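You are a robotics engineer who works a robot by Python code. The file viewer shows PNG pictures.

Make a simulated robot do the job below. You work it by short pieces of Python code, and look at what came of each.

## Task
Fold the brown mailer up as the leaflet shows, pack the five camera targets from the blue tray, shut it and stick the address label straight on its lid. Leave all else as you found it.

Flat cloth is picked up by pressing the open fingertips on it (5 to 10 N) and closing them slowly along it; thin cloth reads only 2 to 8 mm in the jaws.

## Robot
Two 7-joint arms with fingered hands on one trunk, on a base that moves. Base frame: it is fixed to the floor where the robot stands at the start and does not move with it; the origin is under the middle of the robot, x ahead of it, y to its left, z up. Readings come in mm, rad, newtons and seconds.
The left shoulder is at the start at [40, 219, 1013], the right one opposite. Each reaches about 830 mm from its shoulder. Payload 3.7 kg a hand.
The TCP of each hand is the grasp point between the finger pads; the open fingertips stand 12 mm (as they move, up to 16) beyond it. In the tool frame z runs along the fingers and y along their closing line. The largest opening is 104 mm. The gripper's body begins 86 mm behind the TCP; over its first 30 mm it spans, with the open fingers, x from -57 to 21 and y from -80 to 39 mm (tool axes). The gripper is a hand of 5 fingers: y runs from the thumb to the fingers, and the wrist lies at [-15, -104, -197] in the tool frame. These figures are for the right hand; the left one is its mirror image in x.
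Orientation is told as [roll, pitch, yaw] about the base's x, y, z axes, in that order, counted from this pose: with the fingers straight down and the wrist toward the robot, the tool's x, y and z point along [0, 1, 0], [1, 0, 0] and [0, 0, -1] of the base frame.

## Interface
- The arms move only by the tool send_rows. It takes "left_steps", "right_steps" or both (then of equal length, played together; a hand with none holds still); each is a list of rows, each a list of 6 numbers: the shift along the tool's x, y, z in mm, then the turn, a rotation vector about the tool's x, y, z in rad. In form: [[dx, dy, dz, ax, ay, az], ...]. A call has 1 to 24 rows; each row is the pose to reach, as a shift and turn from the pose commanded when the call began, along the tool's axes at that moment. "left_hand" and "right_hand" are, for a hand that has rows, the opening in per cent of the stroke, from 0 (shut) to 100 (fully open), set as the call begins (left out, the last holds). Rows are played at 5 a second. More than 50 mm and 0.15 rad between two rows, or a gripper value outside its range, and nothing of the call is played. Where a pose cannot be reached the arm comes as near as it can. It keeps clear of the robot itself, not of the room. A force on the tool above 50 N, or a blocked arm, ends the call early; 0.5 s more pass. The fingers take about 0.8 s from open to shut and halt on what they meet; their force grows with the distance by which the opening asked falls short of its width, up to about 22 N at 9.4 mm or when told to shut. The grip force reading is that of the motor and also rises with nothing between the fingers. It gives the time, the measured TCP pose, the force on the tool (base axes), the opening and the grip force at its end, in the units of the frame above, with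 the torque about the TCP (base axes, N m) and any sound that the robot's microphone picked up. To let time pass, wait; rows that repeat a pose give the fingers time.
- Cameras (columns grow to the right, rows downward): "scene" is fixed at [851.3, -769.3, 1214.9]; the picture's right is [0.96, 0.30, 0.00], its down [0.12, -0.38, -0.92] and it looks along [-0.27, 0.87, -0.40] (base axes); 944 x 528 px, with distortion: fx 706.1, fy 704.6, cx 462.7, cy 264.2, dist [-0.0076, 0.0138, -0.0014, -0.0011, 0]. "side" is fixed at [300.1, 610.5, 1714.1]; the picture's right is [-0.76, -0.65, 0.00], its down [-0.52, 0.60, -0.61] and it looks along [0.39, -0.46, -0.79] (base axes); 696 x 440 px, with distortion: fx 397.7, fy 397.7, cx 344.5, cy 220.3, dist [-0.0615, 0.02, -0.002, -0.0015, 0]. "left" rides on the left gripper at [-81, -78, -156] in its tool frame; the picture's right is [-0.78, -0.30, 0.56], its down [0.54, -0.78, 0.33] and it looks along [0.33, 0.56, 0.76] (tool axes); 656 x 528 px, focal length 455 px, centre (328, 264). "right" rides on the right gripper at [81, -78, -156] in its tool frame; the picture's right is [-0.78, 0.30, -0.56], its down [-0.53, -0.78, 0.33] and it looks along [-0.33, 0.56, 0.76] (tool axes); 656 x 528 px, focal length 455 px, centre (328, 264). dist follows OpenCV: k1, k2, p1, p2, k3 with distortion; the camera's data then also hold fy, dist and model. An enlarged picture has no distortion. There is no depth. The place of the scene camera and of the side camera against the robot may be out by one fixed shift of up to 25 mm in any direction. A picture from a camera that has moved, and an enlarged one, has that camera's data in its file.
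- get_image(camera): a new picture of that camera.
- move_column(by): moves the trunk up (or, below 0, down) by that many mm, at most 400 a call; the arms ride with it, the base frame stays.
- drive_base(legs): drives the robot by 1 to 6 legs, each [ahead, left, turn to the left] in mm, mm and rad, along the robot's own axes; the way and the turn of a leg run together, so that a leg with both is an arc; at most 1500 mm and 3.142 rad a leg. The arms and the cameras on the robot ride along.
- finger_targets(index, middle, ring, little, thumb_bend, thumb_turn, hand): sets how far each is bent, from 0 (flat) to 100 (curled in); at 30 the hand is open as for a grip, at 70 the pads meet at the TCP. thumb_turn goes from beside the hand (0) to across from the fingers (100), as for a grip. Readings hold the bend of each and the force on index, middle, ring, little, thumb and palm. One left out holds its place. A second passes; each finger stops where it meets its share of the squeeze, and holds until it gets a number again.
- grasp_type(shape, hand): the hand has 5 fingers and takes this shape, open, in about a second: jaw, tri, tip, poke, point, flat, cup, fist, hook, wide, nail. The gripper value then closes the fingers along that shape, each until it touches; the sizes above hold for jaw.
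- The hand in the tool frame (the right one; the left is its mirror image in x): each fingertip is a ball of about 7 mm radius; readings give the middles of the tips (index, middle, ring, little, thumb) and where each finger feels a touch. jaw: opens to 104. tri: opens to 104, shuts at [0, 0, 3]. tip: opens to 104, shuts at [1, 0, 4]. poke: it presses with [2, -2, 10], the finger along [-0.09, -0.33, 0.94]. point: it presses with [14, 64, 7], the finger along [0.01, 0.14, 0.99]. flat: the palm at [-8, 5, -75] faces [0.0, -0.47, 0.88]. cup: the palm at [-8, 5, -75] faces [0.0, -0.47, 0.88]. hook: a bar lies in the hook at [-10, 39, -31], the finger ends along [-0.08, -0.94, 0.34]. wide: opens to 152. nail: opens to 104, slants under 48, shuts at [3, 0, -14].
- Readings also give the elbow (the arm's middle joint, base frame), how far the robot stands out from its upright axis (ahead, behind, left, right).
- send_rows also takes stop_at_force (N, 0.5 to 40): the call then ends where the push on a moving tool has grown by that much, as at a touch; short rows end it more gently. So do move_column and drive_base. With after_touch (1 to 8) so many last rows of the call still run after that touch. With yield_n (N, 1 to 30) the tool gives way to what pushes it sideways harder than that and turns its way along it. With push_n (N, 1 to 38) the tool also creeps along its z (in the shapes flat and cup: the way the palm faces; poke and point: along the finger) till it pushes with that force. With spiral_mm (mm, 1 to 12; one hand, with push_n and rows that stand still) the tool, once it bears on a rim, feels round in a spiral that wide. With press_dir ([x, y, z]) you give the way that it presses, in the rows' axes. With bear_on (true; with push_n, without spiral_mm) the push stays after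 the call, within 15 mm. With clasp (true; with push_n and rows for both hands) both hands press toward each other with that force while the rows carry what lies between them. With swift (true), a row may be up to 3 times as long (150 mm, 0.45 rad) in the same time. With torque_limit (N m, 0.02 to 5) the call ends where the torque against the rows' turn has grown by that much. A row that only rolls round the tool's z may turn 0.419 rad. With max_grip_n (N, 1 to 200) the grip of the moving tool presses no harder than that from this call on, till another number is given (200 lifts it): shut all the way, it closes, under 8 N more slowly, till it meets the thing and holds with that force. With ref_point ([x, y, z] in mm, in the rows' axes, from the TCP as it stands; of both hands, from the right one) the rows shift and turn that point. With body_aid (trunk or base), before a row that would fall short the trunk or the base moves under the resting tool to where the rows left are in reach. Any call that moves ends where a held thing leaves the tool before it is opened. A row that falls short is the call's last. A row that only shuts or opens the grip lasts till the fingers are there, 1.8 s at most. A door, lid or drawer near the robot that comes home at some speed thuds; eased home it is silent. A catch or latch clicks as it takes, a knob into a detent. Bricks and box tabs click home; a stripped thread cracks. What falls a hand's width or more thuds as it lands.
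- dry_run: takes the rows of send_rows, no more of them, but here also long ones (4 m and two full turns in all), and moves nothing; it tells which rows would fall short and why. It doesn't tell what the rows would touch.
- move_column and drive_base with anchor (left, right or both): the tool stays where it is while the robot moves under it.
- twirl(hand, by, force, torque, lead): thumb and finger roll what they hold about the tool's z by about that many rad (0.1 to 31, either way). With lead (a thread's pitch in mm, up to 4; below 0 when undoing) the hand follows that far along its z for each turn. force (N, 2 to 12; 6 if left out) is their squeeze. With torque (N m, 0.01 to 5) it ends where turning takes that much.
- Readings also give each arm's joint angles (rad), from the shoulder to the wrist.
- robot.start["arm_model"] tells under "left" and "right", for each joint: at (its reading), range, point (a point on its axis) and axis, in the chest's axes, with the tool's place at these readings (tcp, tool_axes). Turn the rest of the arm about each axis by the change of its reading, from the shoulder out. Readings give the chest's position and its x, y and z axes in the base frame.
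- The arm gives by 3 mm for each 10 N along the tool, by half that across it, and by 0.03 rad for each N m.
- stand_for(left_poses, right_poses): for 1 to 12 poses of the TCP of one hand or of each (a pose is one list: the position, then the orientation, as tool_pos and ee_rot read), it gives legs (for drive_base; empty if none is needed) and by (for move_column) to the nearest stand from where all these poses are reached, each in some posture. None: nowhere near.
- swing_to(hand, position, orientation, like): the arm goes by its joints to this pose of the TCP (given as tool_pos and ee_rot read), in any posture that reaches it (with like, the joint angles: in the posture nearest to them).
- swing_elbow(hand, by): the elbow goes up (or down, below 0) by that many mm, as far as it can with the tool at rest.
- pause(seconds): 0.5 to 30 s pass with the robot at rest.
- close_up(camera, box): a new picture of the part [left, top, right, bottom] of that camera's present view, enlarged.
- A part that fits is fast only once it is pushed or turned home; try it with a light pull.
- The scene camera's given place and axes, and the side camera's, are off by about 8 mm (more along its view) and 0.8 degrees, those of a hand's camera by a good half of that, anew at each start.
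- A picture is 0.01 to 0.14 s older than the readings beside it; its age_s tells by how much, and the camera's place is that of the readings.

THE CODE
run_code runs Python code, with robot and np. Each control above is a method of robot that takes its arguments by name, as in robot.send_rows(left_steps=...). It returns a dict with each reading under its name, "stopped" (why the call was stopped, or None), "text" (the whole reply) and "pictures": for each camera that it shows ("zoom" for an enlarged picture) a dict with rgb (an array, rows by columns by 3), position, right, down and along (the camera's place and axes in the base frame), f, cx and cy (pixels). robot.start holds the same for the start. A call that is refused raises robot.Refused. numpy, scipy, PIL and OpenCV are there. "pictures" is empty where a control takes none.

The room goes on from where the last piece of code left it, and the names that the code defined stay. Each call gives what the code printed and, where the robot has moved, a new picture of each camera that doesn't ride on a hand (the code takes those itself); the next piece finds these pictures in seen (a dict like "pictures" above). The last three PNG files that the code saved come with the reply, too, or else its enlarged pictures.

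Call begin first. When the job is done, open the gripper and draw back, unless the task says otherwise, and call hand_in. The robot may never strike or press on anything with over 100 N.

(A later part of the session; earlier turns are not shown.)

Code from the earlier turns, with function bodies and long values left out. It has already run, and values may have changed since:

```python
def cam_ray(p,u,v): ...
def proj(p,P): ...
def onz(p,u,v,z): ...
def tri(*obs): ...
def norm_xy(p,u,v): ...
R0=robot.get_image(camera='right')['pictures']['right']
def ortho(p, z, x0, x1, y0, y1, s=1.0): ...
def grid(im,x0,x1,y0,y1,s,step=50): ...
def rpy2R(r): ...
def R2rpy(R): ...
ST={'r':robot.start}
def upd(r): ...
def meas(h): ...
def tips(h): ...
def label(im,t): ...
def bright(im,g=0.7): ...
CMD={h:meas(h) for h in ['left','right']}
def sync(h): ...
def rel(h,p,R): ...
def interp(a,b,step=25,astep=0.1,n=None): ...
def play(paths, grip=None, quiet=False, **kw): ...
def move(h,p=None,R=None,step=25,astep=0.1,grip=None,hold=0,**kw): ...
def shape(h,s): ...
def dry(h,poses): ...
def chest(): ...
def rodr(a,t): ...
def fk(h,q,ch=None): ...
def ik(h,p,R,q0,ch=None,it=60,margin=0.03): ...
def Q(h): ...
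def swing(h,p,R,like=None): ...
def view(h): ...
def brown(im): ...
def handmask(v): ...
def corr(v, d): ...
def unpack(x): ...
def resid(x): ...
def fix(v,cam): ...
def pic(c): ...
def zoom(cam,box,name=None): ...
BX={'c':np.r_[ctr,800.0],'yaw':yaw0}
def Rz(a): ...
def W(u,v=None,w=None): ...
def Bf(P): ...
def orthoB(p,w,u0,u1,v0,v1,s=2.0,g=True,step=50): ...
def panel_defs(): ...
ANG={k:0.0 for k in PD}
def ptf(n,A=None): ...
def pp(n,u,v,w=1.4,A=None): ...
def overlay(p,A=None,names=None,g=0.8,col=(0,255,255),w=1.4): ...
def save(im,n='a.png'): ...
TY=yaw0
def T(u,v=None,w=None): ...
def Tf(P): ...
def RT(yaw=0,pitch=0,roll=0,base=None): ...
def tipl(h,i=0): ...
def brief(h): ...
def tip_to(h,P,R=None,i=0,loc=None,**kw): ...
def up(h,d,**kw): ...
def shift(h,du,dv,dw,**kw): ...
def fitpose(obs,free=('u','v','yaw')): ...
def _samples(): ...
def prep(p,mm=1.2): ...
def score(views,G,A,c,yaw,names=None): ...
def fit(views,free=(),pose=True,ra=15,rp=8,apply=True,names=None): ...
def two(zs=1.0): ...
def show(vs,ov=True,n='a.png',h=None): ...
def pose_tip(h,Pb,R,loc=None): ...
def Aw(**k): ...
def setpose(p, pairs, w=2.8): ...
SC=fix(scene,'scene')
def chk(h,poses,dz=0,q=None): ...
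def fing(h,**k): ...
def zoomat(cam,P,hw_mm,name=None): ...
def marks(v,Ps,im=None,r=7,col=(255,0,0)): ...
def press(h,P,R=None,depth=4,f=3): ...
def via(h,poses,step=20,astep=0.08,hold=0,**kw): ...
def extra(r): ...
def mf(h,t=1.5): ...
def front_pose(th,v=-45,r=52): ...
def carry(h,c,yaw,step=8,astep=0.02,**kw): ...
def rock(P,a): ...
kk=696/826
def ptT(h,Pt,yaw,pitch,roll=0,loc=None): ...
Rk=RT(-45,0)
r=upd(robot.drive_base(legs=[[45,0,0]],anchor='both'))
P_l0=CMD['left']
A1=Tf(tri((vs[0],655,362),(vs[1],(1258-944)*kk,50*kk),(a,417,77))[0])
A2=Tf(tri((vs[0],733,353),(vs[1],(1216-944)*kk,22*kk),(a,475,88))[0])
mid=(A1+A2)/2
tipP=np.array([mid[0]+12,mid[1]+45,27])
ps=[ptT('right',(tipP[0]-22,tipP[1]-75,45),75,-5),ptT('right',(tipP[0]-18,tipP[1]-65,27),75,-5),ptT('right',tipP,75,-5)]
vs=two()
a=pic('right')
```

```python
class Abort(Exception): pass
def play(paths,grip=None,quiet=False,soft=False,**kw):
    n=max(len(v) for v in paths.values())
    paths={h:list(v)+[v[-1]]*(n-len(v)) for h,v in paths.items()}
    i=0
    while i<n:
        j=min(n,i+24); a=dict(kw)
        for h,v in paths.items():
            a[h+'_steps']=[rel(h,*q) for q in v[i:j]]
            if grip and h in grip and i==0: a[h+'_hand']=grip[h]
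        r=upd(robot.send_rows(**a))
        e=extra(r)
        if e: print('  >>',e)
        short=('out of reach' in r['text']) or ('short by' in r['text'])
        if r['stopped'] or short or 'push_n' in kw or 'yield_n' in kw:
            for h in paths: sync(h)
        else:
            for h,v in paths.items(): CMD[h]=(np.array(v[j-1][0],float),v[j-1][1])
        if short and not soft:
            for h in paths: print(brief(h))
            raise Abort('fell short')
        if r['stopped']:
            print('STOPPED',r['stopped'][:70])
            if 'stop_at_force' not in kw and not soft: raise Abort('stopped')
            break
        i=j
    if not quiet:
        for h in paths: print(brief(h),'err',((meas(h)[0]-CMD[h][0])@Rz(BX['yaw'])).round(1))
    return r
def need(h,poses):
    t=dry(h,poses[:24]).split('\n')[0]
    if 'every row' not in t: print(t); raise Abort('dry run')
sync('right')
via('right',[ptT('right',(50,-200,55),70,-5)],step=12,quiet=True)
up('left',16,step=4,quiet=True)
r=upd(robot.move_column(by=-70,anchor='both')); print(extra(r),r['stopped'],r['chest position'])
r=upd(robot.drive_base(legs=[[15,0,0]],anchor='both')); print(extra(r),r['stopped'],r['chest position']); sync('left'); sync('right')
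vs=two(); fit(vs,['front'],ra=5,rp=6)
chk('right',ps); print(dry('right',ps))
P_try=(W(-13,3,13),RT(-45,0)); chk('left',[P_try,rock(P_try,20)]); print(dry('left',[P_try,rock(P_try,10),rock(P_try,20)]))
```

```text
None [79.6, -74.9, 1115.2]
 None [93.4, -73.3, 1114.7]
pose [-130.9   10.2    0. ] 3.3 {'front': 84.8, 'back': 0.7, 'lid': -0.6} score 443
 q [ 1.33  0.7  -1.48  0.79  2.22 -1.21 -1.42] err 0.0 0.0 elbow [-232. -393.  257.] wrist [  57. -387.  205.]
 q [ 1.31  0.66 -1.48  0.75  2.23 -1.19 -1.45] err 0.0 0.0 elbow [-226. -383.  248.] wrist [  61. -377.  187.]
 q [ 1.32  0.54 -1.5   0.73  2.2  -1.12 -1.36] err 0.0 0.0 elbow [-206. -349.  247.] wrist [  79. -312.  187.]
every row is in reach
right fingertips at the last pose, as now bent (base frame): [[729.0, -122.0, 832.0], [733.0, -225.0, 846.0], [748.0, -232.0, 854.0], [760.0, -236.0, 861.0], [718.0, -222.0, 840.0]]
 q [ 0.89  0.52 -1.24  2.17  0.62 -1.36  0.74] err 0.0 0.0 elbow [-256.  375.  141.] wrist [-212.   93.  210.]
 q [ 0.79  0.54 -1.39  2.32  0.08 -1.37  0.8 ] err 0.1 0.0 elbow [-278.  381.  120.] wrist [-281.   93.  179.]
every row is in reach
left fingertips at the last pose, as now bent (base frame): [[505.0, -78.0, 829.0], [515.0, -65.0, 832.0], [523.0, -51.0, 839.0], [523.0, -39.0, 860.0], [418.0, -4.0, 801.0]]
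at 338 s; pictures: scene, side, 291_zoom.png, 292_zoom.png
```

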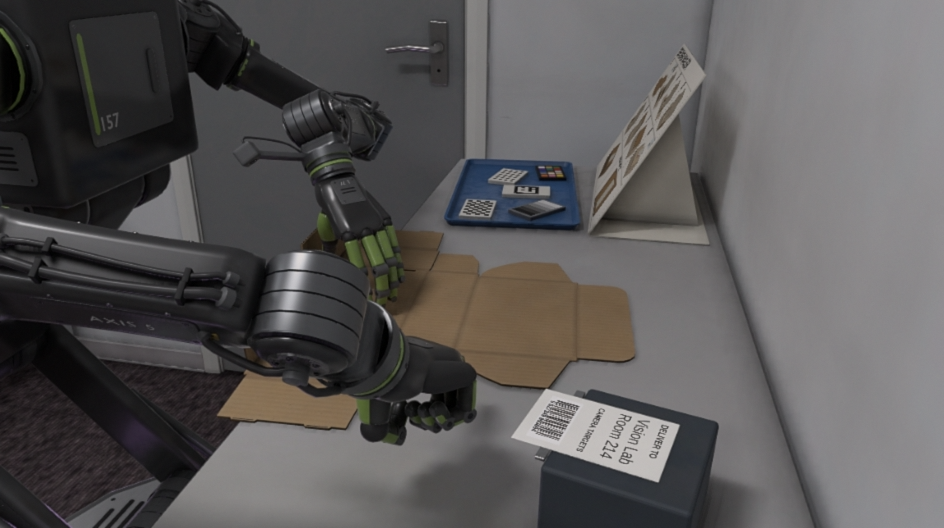

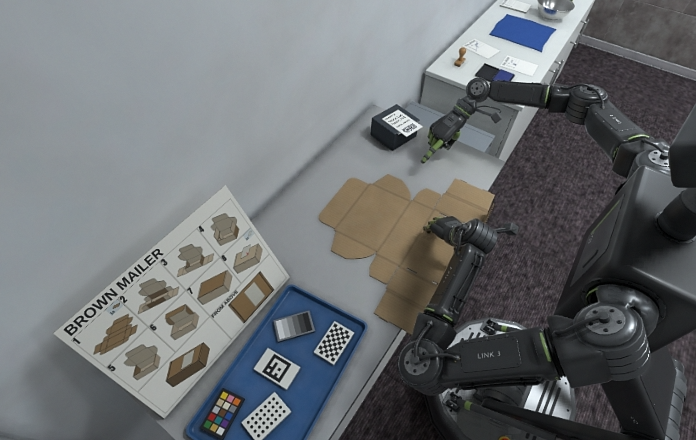

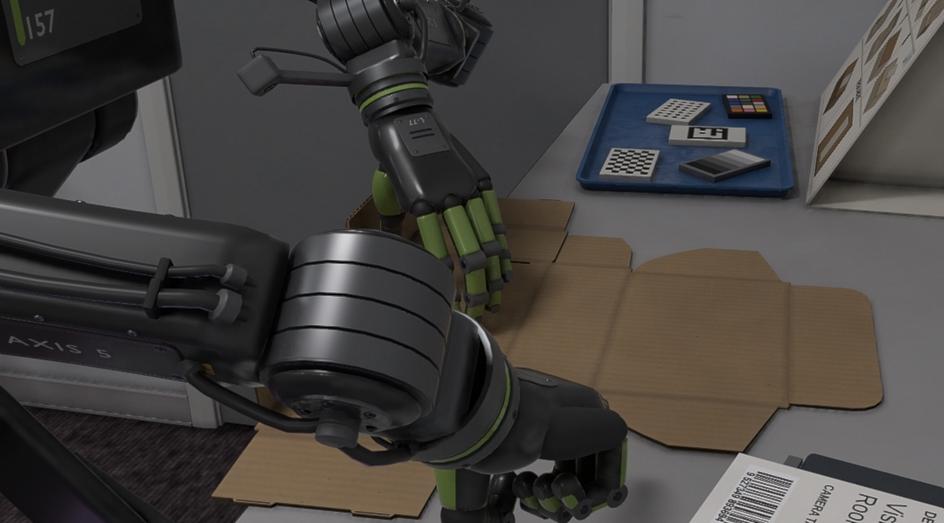

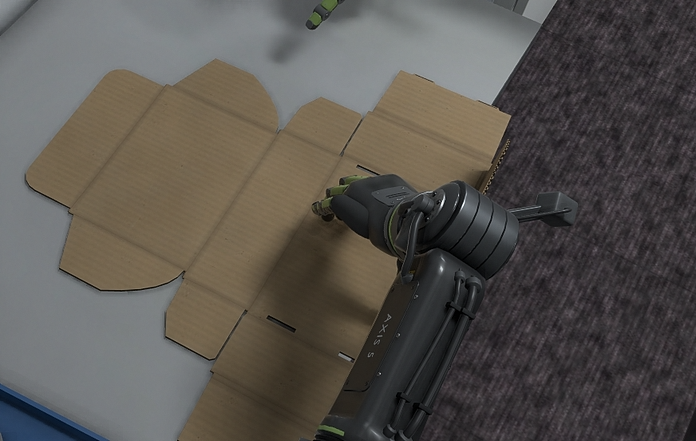

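```python
def nopic(): save(np.zeros((8,8,3),np.uint8),'n.png')
move('left',W(-13,3,24),RT(-45,0),step=5,quiet=True)
press('left',W(-13,3,5),depth=3.5)
P_l0=CMD['left']
via('left',[rock(P_l0,a) for a in np.arange(1.5,19.6,1.5)],hold=2)
ps=[ptT('right',(80,-172,45),75,-5),ptT('right',(86,-162,27),75,-5),ptT('right',(102,-98,27),75,-5)]
need('right',ps)
via('right',ps[:1],step=15,quiet=True); via('right',ps[1:],step=8,hold=1,stop_at_force=4)
a=pic('right')
via('left',[rock(P_l0,a_) for a_ in np.arange(18,-0.1,-1.5)],hold=1,quiet=True); up('left',-4,step=1.5,hold=2); print(brief('right'))
vs=two(); b=pic('right'); show([a,b,vs[1]],ov=False,h=420)
```

```text
STOPPED stopped in row 10 (left hand): the force on the tool changed by as muc
L tcp=[-11.5   0.5  13.2] idx=[ 27.1 -45.7  11.1] th=[-53.6  42.2  10.1] F=[-1.5  2.   7.8] w=96.8 ff=[0.0, 6.9, 0.0, 0.1, 0.0, 0.0] err [ 0.6 -0.8  2.5]
L tcp=[-18.1   1.   15.8] idx=[ 19.3 -45.   26.4] th=[-56.1  40.6   0.9] F=[-2.1  0.8  4.9] w=92.5 ff=[0.1, 0.8, 0.1, 0.0, 3.8, 0.0] err [-1.6 -0.5  1.1]
R tcp=[ 205.9 -214.1    0.8] idx=[ 224.3 -120.7   34.3] th=[ 198.3 -218.5   41.4] F=[ 0.8 -0.1  0. ] w=86.4 ff=[0.4, 0.0, 0.0, 0.0, 0.1, 0.1] err [-1.   0.9  1.2]
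L tcp=[-10.2   1.5  12.1] idx=[ 28.4 -44.8  10.5] th=[-52.7  44.5   9.3] F=[-2.9  2.2 15.1] w=96.7 ff=[0.0, 12.1, 0.1, 0.1, 1.4, 0.0] err [2.  0.2 5.4]
R tcp=[ 205.9 -214.2   -0.4] idx=[ 225.9 -121.4   32.2] th=[ 198.4 -218.5   40.2] F=[ 1.2 -1.2 -1. ] w=86.4 ff=[1.6, 0.1, 0.0, 0.0, 0.0, 0.0]
at 361 s; pictures: scene, side, a.png
```

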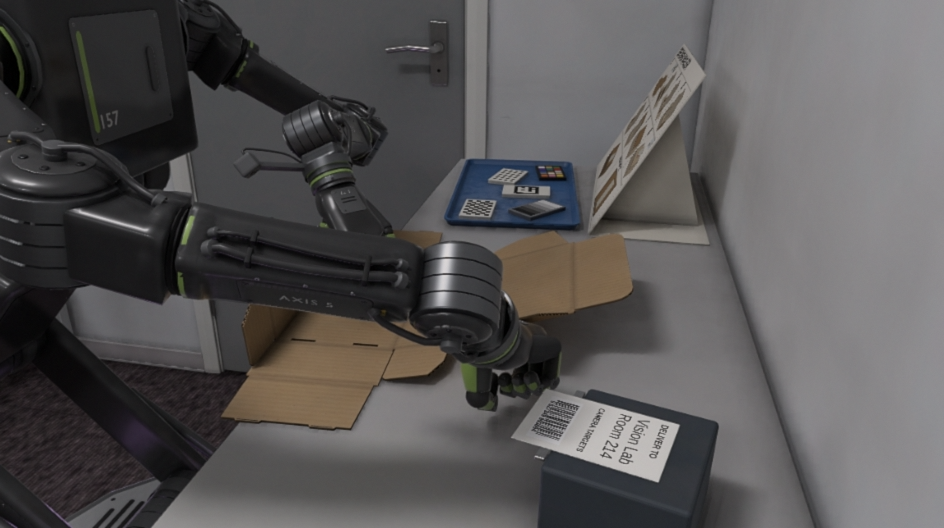

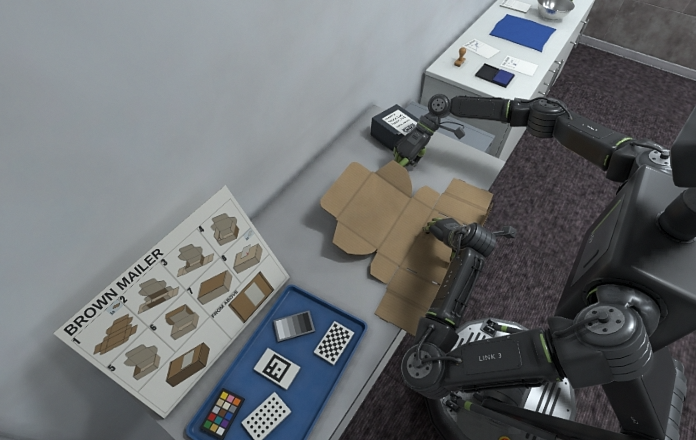

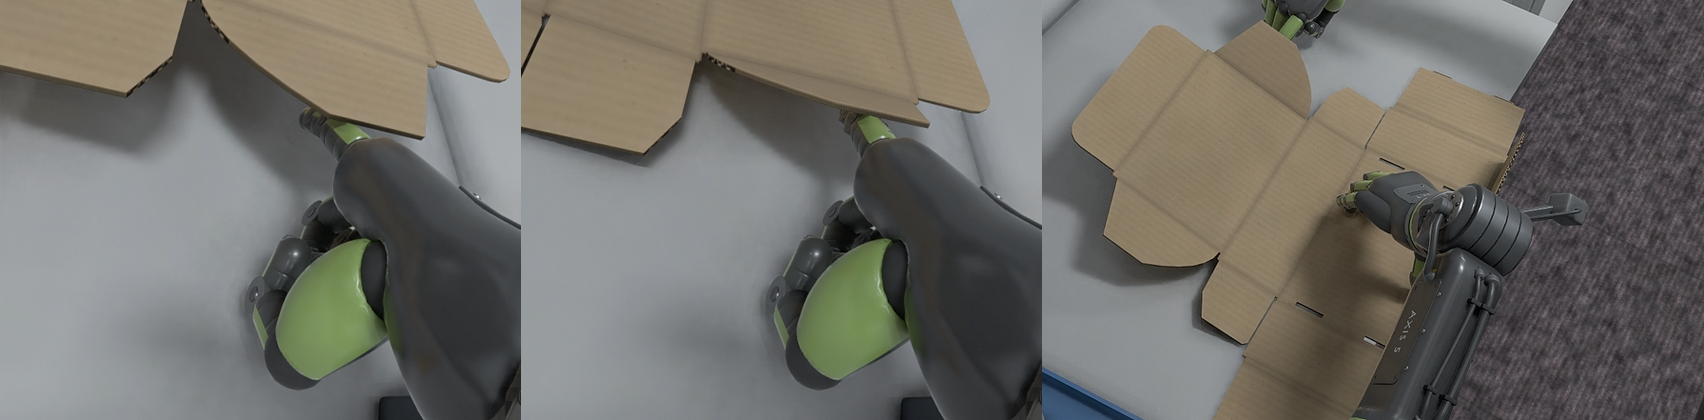

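```python
ANG.update(back=0,lid=0)
def back_pose(th,r=150,v=-88,yaw=None,pitch=None):
    P=pp('back',71.5+r,v,-7.5,Aw(back=th))
    if pitch is None: pitch=-np.clip(np.degrees(np.arcsin(np.clip((P[2]-18)/116,0,1))),5,28)
    if yaw is None: yaw=np.interp(th,[15,45,80],[72,84,92])
    return pose_tip('right',P,RT(yaw,pitch))
ps=[back_pose(17,v=-112,r=157),back_pose(22,v=-102,r=153)]+[back_pose(t) for t in range(28,81,4)]
chk('right',ps[::4]); need('right',ps)
via('right',ps[:6],step=8,hold=1); print(brief('left'))
via('right',ps[6:],step=12,hold=1); print(brief('left'))
ANG.update(back=72,lid=6); vs=two(1.2); fit(vs,['back','lid','dustR','tuck'],ra=15,rp=6); show(vs)
```

```text
q [ 1.26  0.57 -1.41  0.77  2.23 -1.12 -1.41] err 0.0 0.0 elbow [-216. -357.  237.] wrist [  69. -318.  178.]
 q [ 1.17  0.52 -1.25  0.65  2.44 -1.28 -1.67] err 0.1 0.0 elbow [-217. -342.  211.] wrist [  69. -329.  145.]
 q [ 1.2   0.58 -1.25  0.78  2.43 -1.34 -1.62] err 0.1 0.0 elbow [-223. -361.  224.] wrist [  66. -330.  177.]
 q [ 1.21  0.68 -1.25  0.98  2.44 -1.33 -1.56] err 0.1 0.0 elbow [-239. -388.  232.] wrist [  47. -330.  200.]
R tcp=[ 192.  -162.7   27.8] idx=[192.9 -87.7  99.7] th=[ 183.1 -183.6   62.6] F=[ 0.9  0.5 -1.1] w=88.9 ff=[1.7, 0.0, 0.0, 0.1, 0.1, 0.0] err [-0.4  2.8 -0.9]
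L tcp=[-10.3   0.9  12.9] idx=[ 28.5 -45.2  11. ] th=[-50.7  41.7  10.7] F=[ 0.6  0.8 11.5] w=92.2 ff=[0.0, 10.9, 0.0, 0.0, 1.7, 0.0]
R tcp=[ 117.8 -164.9   83.8] idx=[105.6 -91.8 150.2] th=[ 112.9 -187.   118.6] F=[ 1.7 -0.2 -1.4] w=84.9 ff=[1.6, 0.0, 0.0, 0.0, 0.1, 0.1] err [-2.2 -0.6 -1.5]
L tcp=[-9.2 -0.2 11.9] idx=[ 29.3 -46.5  10.4] th=[-49.4  40.8   9.4] F=[ 0.2 -0.3 13. ] w=91.5 ff=[0.1, 10.0, 0.0, 0.0, 2.2, 0.0]
pose [-131.1   10.9    0. ] 3.9 {'front': 84.8, 'back': 78.0, 'lid': 7.4, 'tuck': 0.5, 'dustR': 14.6} score 346
at 368 s; pictures: scene, side, a.png
```

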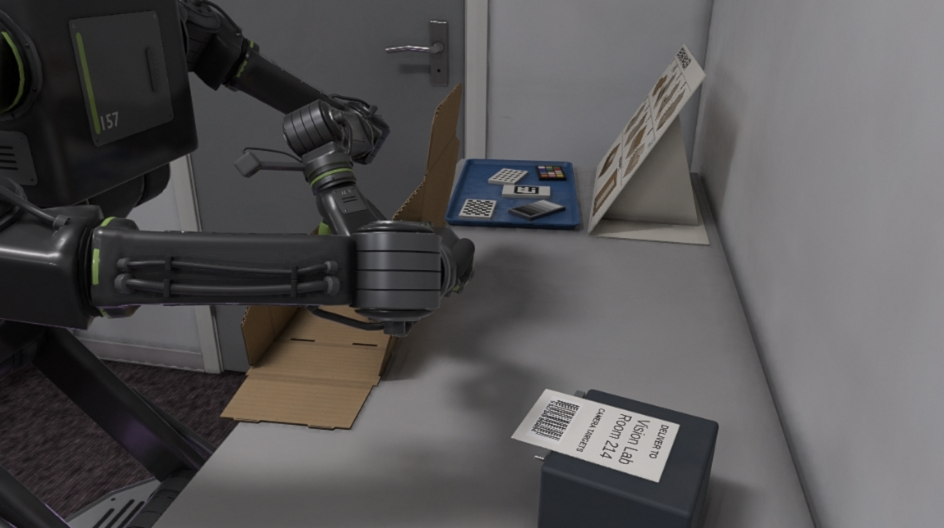

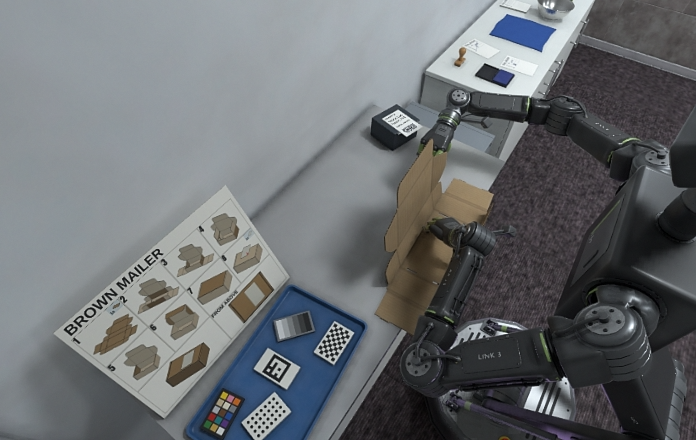

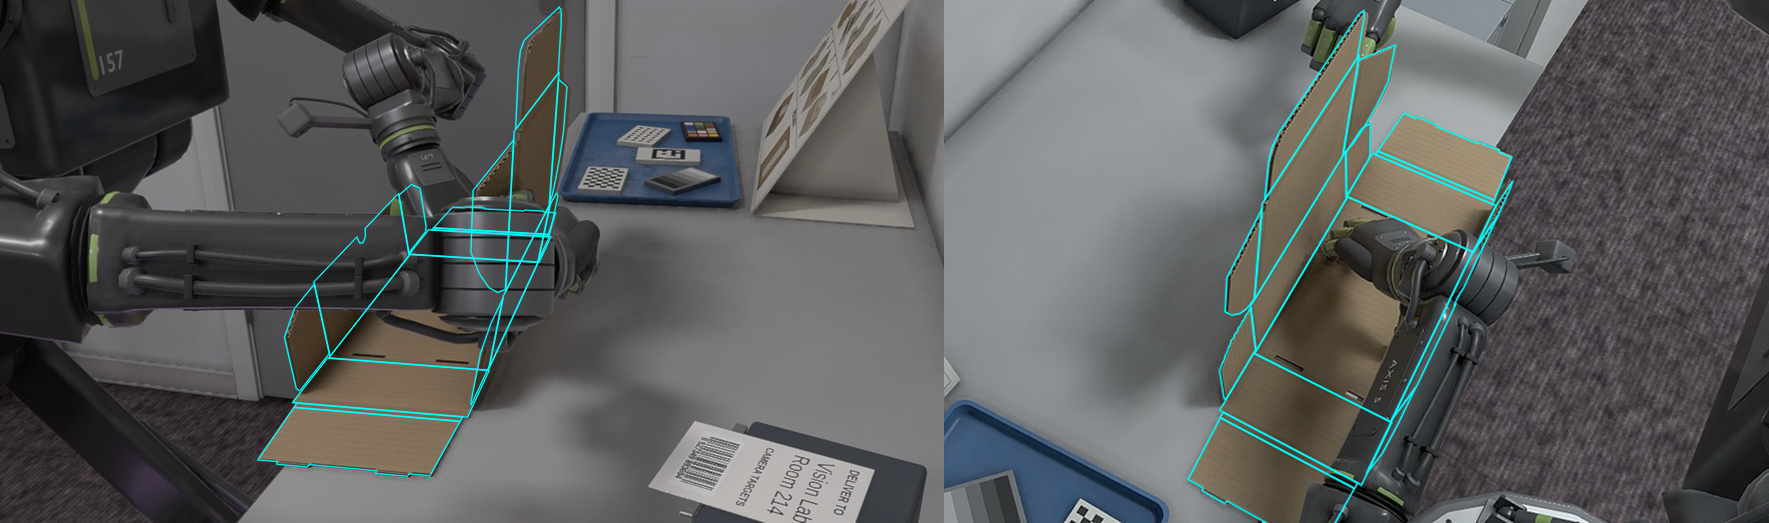

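```python
via('right',[back_pose(t) for t in range(76,31,-4)],step=12,hold=1)
via('right',[back_pose(32,v=-215)],step=15,quiet=True)
up('left',110,step=15,quiet=True)
ANG.update(back=45,lid=0,dustR=0,tuck=0); vs=two(1.2); fit(vs,['back','lid','dustR','front'],ra=15,rp=6); show(vs)
```

```text
R tcp=[ 199.5 -166.4   10.5] idx=[201.8 -92.2  78.3] th=[ 189.6 -187.    45.2] F=[-0.2 -0.2 -0.4] w=85.8 ff=[0.0, 0.0, 0.0, 0.1, 0.1, 0.1] err [ 0.2 -1.  -0.5]
  >> right hand out of reach, approached as far as the arm can: row 6 (row 6: the arm is stretched; short by 16.0 mm and 0.0 rad)
R tcp=[ 198.7 -235.6   12.6] idx=[ 200.9 -161.3   80.4] th=[ 188.7 -256.1   47.3] F=[ 0.4 -1.4 -0.9] w=85.8 ff=[0.0, 0.0, 0.1, 0.0, 0.0, 0.0]
Traceback (most recent call last):
  File "code51", line 3, in <module>
    via('right',[back_pose(32,v=-215)],step=15,quiet=True)
    ~~~^^^^^^^^^^^^^^^^^^^^^^^^^^^^^^^^^^^^^^^^^^^^^^^^^^^
  File "code32", line 7, in via
    return play({h:path+[path[-1]]*hold},**kw)
  File "code48", line 22, in play
    raise Abort('fell short')
Abort: fell short
at 375 s; pictures: scene, side
```

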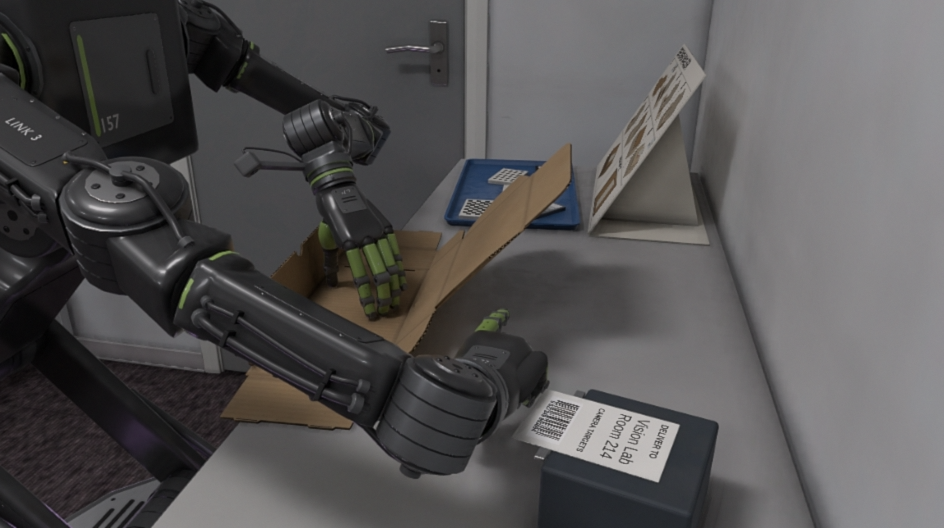

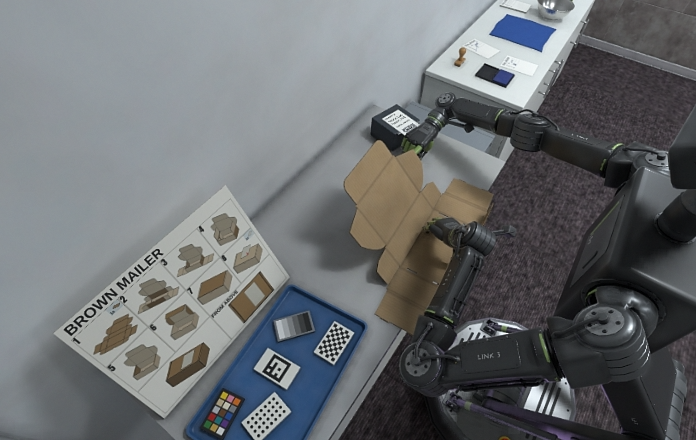

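```python
via('right',[ptT('right',(45,-175,70),70,-20),ptT('right',(25,-215,80),60,-15)],step=12,quiet=True)
up('left',110,step=15,quiet=True)
ANG.update(back=45,lid=0,dustR=0,tuck=0); vs=two(1.2); fit(vs,['back','lid','dustR','front'],ra=15,rp=6); show(vs)
R0c=fix(R0,'right')
for nme,a,b in [('label FL',(545,389),(323,124)),('label FR',(512,437),(370,173)),('label BL',(680,424),(363,80)),('label BR',(659,481),(403,122))]:
    X,e=tri((SC,*a),(R0c,*b)); print(nme,X,Tf(X).round(1),e)
```

```text
pose [-131.1   11.3    0. ] 4.1 {'front': 85.9, 'back': 45.4, 'lid': 2.0, 'dustR': 16.0} score 443
label FL [ 772.6 -274.9  876.4] [ 137.4 -254.2   76.4] [0.5, 0.5]
label FR [ 760.9 -349.2  875.7] [ 118.4 -327.    75.7] [1.2, 1.2]
label BL [ 884.5 -294.8  878.5] [ 246.7 -285.1   78.5] [0.1, 0.1]
label BR [ 873.1 -367.5  878.4] [ 228.2 -356.3   78.4] [0.3, 0.3]
at 383 s; pictures: scene, side, a.png
```

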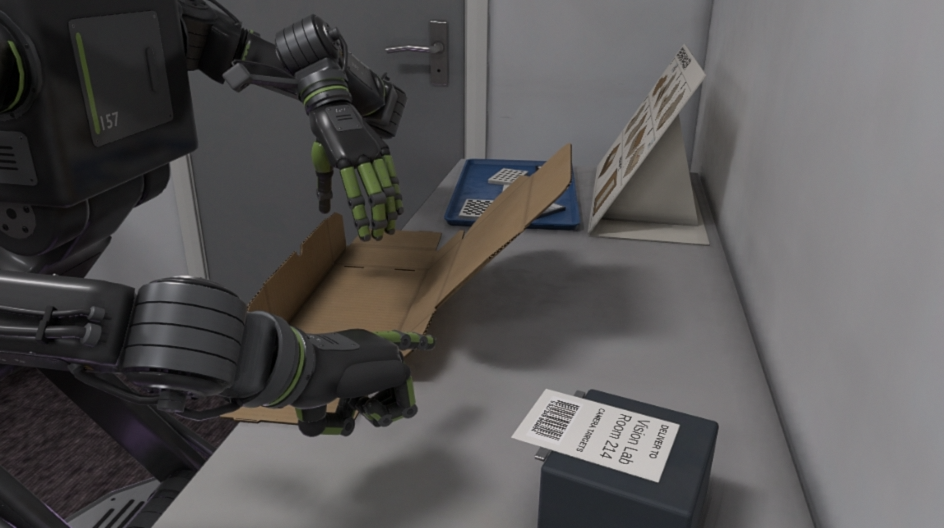

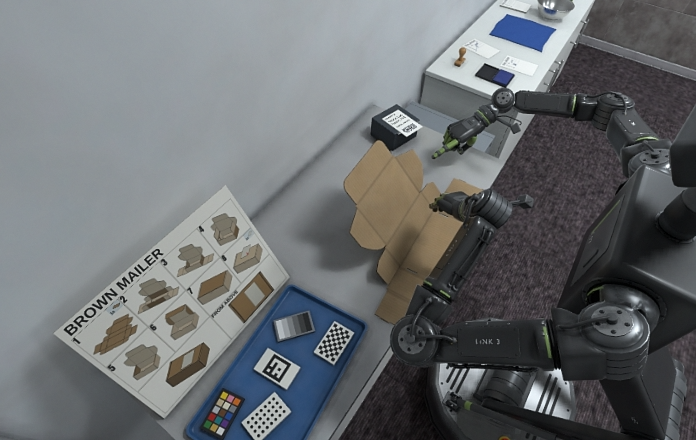

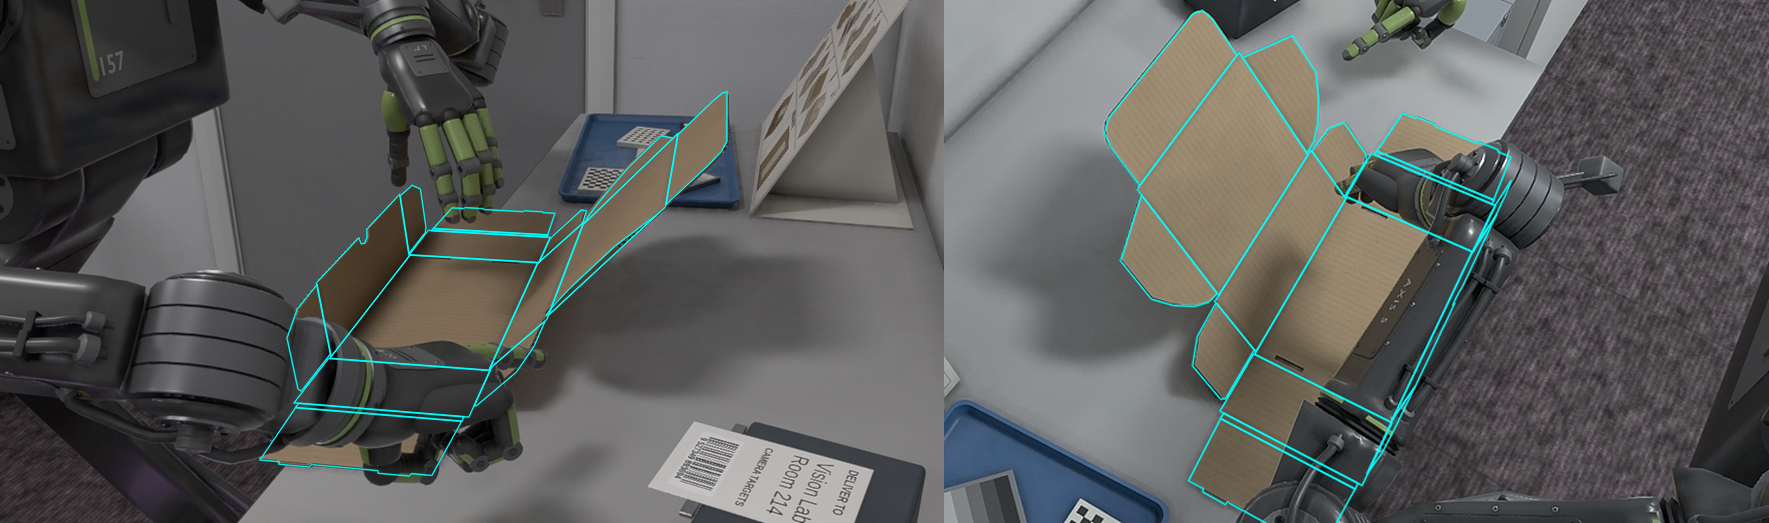

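```python
Rg=RT(0,-4)
g0=pp('front',-71.5-36,-52,1.4)
ps=[(W(g0+[-5,20,85]),Rg),(W(g0+[-5,0,70]),Rg),(W(g0),Rg)]
chk('left',ps); need('left',ps)
via('left',ps[:2],grip={'left':40},hold=1,quiet=True); via('left',ps[2:],step=8,hold=1)
r=move('left',grip=0,hold=6,max_grip_n=16); print(r['left_fingertips'])
vs=two(1.2); fit(vs,['back','front'],ra=10,rp=6); show(vs)
```

```text
q [ 1.61  0.03 -1.61  2.26  1.01 -1.98  2.19] err 0.0 0.0 elbow [-164.  224.  327.] wrist [-326.  -20.  312.]
 q [ 1.59 -0.03 -1.65  2.19  0.98 -1.95  2.2 ] err 0.0 0.0 elbow [-165.  205.  319.] wrist [-325.  -40.  297.]
 q [ 1.48 -0.03 -1.84  2.13  0.8  -1.86  2.24] err 0.0 0.0 elbow [-167.  205.  283.] wrist [-320.  -39.  227.]
L tcp=[-74.2 -51.5  37.8] idx=[-45.6 -57.4  35.6] th=[-102.6  -51.4   32.8] F=[ 0.7 -0.  -1.1] w=42.1 ff=[0.0, 0.0, 0.1, 0.0, 0.0, 0.0] err [-0.1  0.5  0.5]
L tcp=[-74.3 -51.7  38.2] idx=[-70.6 -54.8  34.2] th=[-82.5 -51.3  35. ] F=[-0.3 -0.   0.1] w=0.0 ff=[9.9, 2.7, 2.4, 0.2, 15.0, 0.0] err [-0.2  0.3  0.9]
[[-3.1, 3.5, 4.2], [10.1, 4.0, 1.9], [27.2, 2.4, 0.2], [42.8, 1.1, -13.0], [0.4, -8.4, 2.6]]
pose [-135.2   17.8    0. ] 9.7 {'front': 83.1, 'back': 44.6, 'lid': 2.0, 'dustR': 16.0} score 430
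at 394 s; pictures: scene, side, a.png
```

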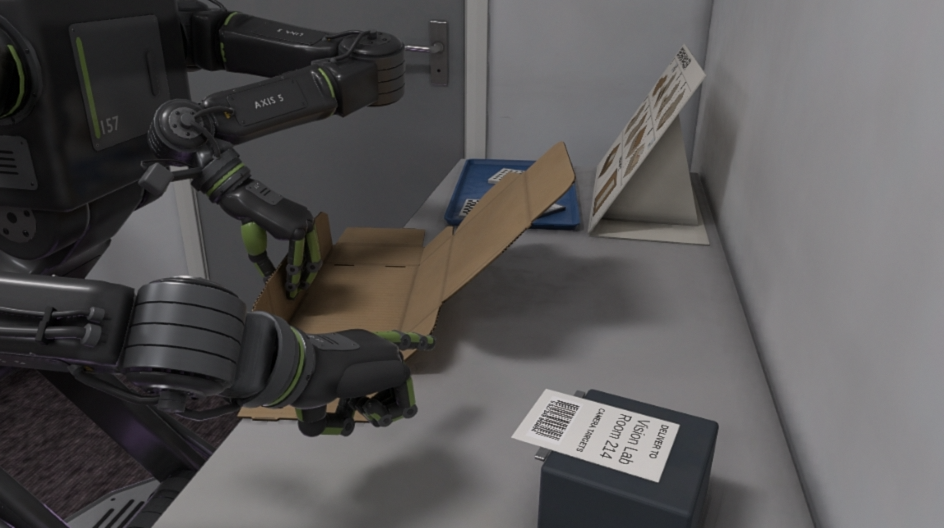

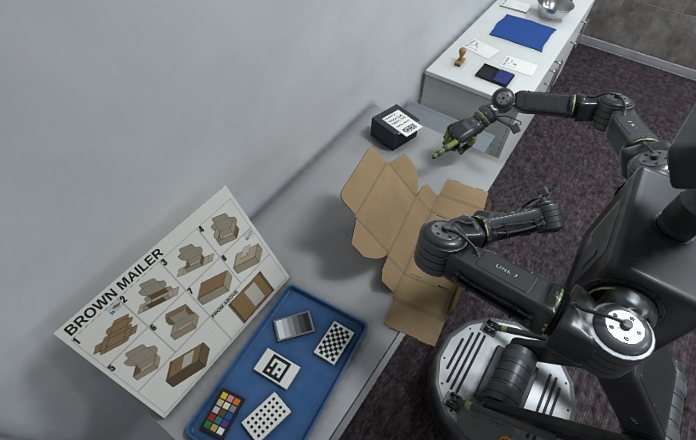

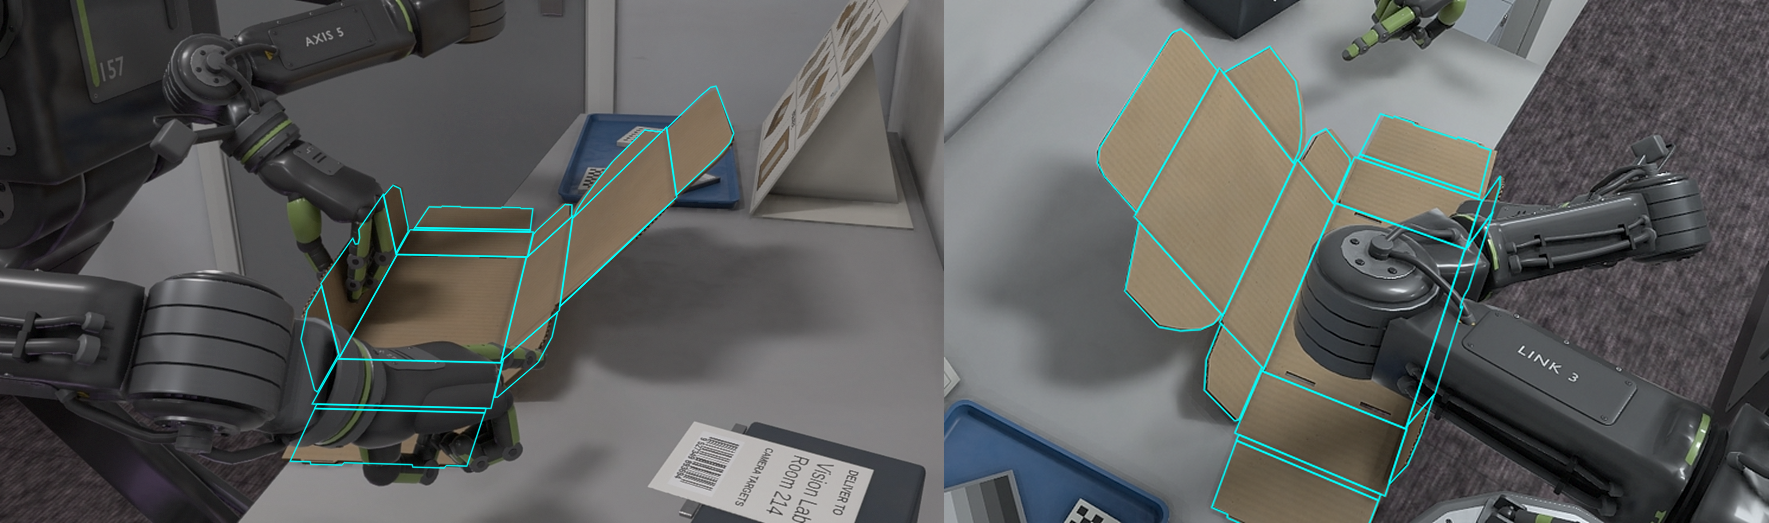

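```python
carry('left',T(-112,12,0),TY-np.radians(1))
r=upd(robot.swing_elbow(hand='left',by=120)); print(extra(r),r['stopped'],Tf(r['left_elbow']),Q('left'))
vs=two(1.2); fit(vs,['back','front'],ra=10,rp=8); show(vs)
```

```text
L tcp=[-77.5 -51.8  36.7] idx=[-73.  -58.2  32.3] th=[-85.7 -51.7  33.8] F=[-0.5  0.1  2.7] w=0.0 ff=[12.3, 2.0, 1.0, 0.0, 15.7, 0.0] err [-1.7 -0.2 -0.6]
 None [-179.452  185.546  406.9  ] [ 1.911 -0.103 -2.119  2.206  0.909 -1.377  2.384]
pose [-121.6   18.     0. ] 4.1 {'front': 88.8, 'back': 41.5, 'lid': 2.0, 'dustR': 16.0} score 445
at 397 s; pictures: scene, side, a.png
```

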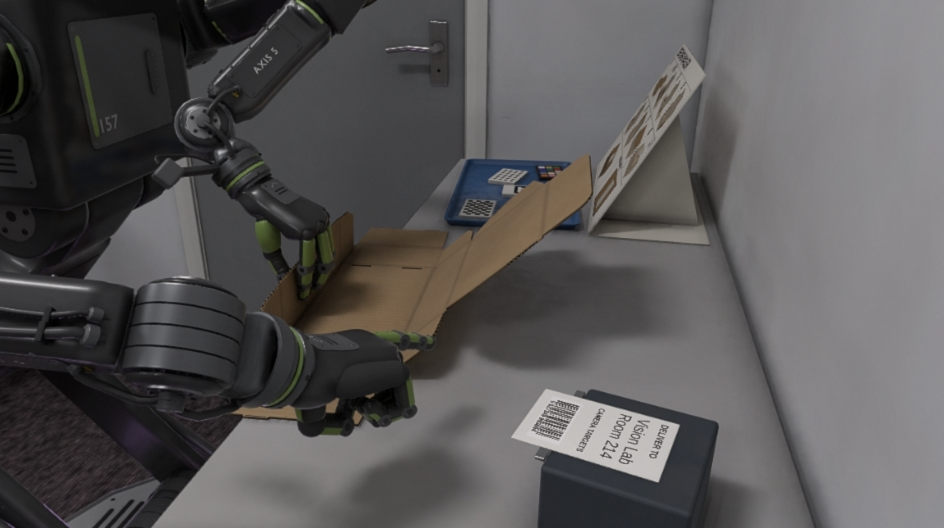

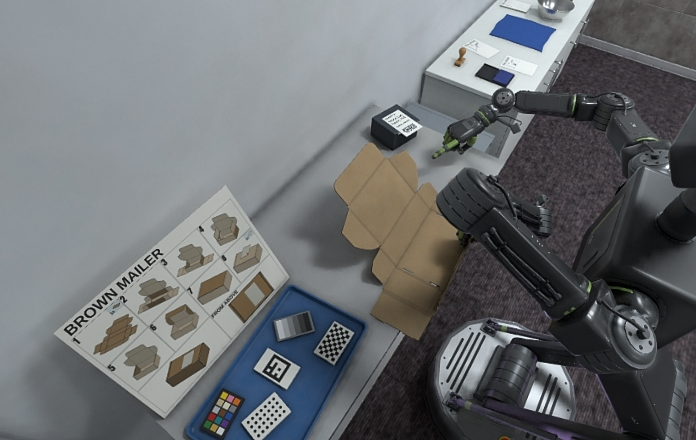

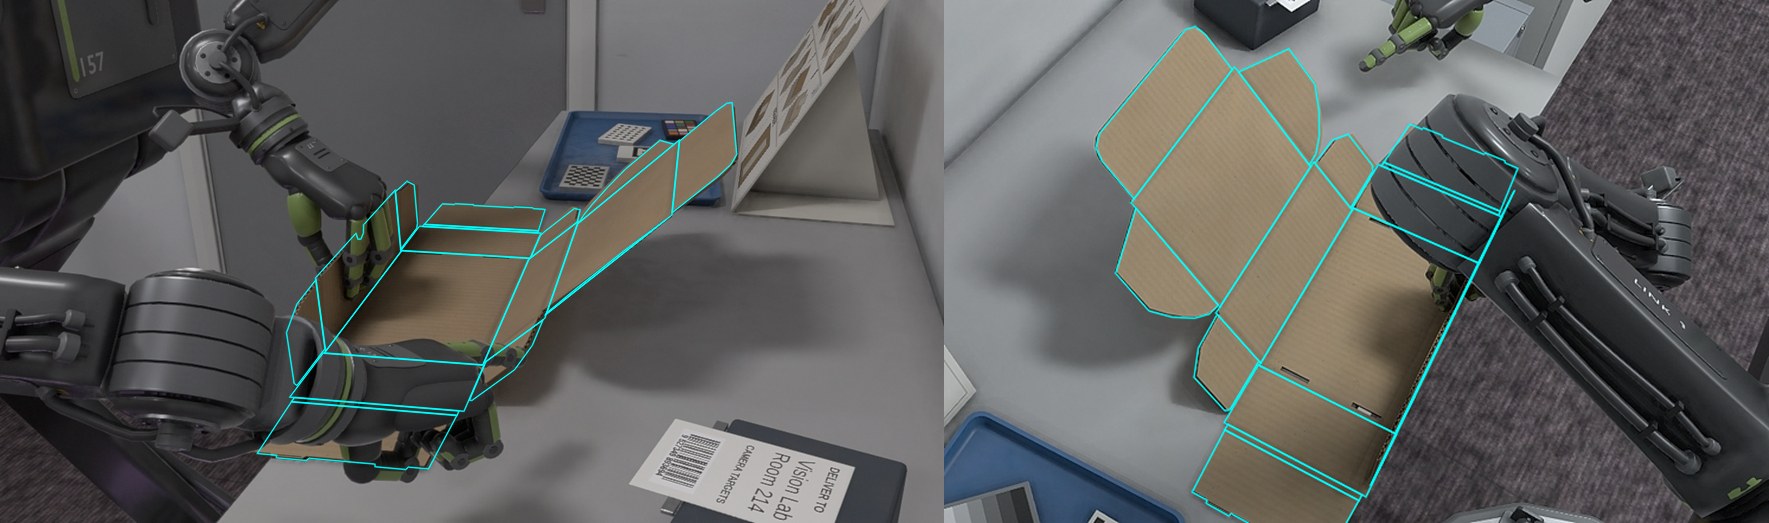

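```python
up('left',1.5,step=2,hold=1)
def bp(th,r,v=-80,yaw=85,pitch=None): 
    P=pp('back',71.5+r,v,-7.5,Aw(back=th))
    if pitch is None: pitch=-np.clip(np.degrees(np.arcsin(np.clip((P[2]-25)/116,0,1))),5,25)
    return pose_tip('right',P,RT(yaw,pitch))
ps=[bp(27,125,-200,62),bp(27,125,-140,68),bp(29,125,-88,72)]
ps2=[bp(t,np.interp(t,[33,65,100],[125,115,66]),-80,np.interp(t,[33,70,100],[74,86,92])) for t in range(33,102,4)]
chk('right',ps+ps2[::5]); need('right',ps+ps2)
via('right',ps,step=12,quiet=True)
via('right',ps2,step=10,hold=1); print(brief('left'))
ANG.update(back=95,lid=2); vs=two(1.2); fit(vs,['back','front','lid'],ra=15,rp=12); show(vs)
```

```text
L tcp=[-71.3 -50.3  38.1] idx=[-67.3 -57.   33.7] th=[-79.4 -49.5  35.2] F=[-0.2  1.3 -0.1] w=0.0 ff=[11.6, 2.5, 1.6, 0.0, 15.9, 0.1] err [-0.2  1.1 -0.7]
 q [ 1.13  0.87 -1.24  1.11  2.14 -1.01 -1.24] err 0.1 0.0 elbow [-280. -435.  226.] wrist [   7. -394.  180.]
 q [ 1.16  0.76 -1.26  1.1   2.11 -1.03 -1.24] err 0.1 0.0 elbow [-255. -410.  222.] wrist [  27. -340.  180.]
 q [ 1.16  0.67 -1.27  1.09  2.11 -1.01 -1.24] err 0.1 0.0 elbow [-239. -387.  215.] wrist [  37. -296.  176.]
 q [ 1.13  0.65 -1.22  1.05  2.17 -1.04 -1.33] err 0.0 0.0 elbow [-239. -382.  207.] wrist [  39. -297.  167.]
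 q [ 1.09  0.67 -1.16  1.06  2.27 -1.15 -1.45] err 0.0 0.0 elbow [-246. -388.  202.] wrist [  35. -310.  167.]
 q [ 1.08  0.72 -1.16  1.15  2.29 -1.22 -1.47] err 0.0 0.0 elbow [-255. -400.  204.] wrist [  23. -311.  175.]
 q [ 1.03  0.75 -1.16  1.21  2.29 -1.23 -1.52] err 0.0 0.0 elbow [-267. -408.  195.] wrist [   7. -311.  154.]
R tcp=[  81.2 -160.5   15.8] idx=[ 68.7 -83.5  67.8] th=[  76.1 -178.8   52.7] F=[2.6 0.1 1.1] w=81.1 ff=[2.2, 0.1, 0.1, 0.1, 0.0, 0.0] err [-0.3  2.2  1.4]
L tcp=[-71.9 -51.6  37. ] idx=[-69.1 -53.7  33.3] th=[-80.  -48.9  33.1] F=[-1.8 -0.1 -0.5] w=0.0 ff=[8.8, 3.4, 1.8, 1.5, 16.8, 0.0]
pose [-113.3   12.7    0. ] 1.4 {'front': 80.3, 'back': 92.0, 'lid': 2.0, 'dustR': 16.0} score 316
at 406 s; pictures: scene, side, a.png
```

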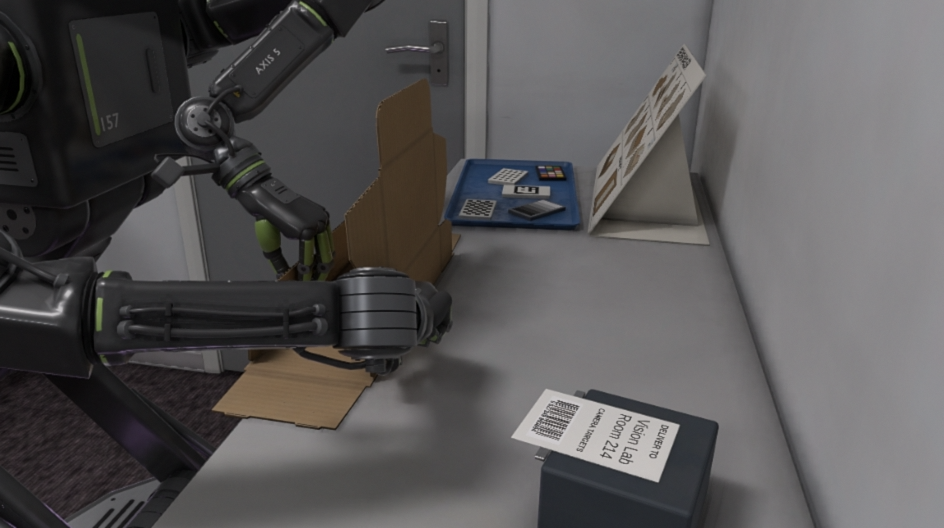

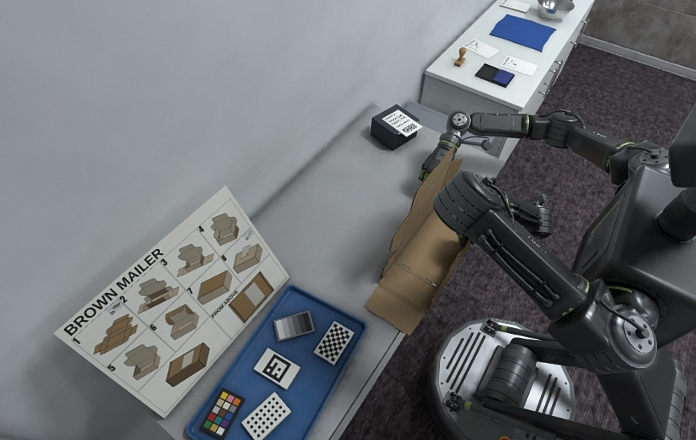

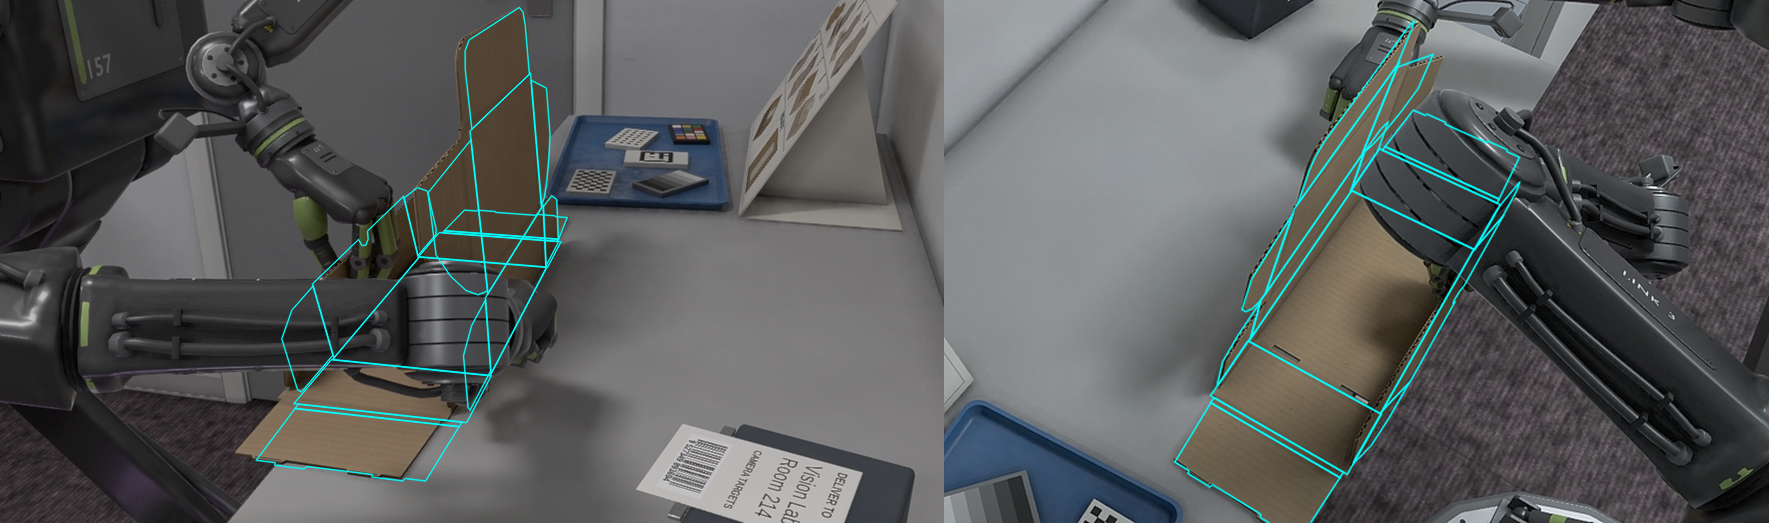

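```python
setpose(vs[0],[((65,-265.5),(405,480)),((-65,-265.5),(237,452)),((65,265.5),(568,217))])
ANG.update(front=92,back=92,lid=1); fit(vs,['back','front','lid','dustR'],ra=12,rp=6); show(vs); print(brief('right')); print(brief('left'))
```

```text
[-119.7   12.3    0. ] -0.6
pose [-120.4   11.8    0. ] -0.7 {'front': 93.1, 'back': 91.7, 'lid': 1.0, 'dustR': 16.0} score 408
R tcp=[  93.2 -146.9   15.8] idx=[ 74.3 -71.2  67.8] th=[  89.6 -165.5   52.7] F=[2.6 0.3 1.1] w=81.1 ff=[2.2, 0.1, 0.1, 0.1, 0.0, 0.0]
L tcp=[-68.6 -51.2  37. ] idx=[-65.6 -53.1  33.3] th=[-76.9 -49.2  33.1] F=[-1.8 -0.2 -0.5] w=0.0 ff=[8.8, 3.4, 1.8, 1.5, 16.8, 0.0]
at 406 s; pictures: a.png
```

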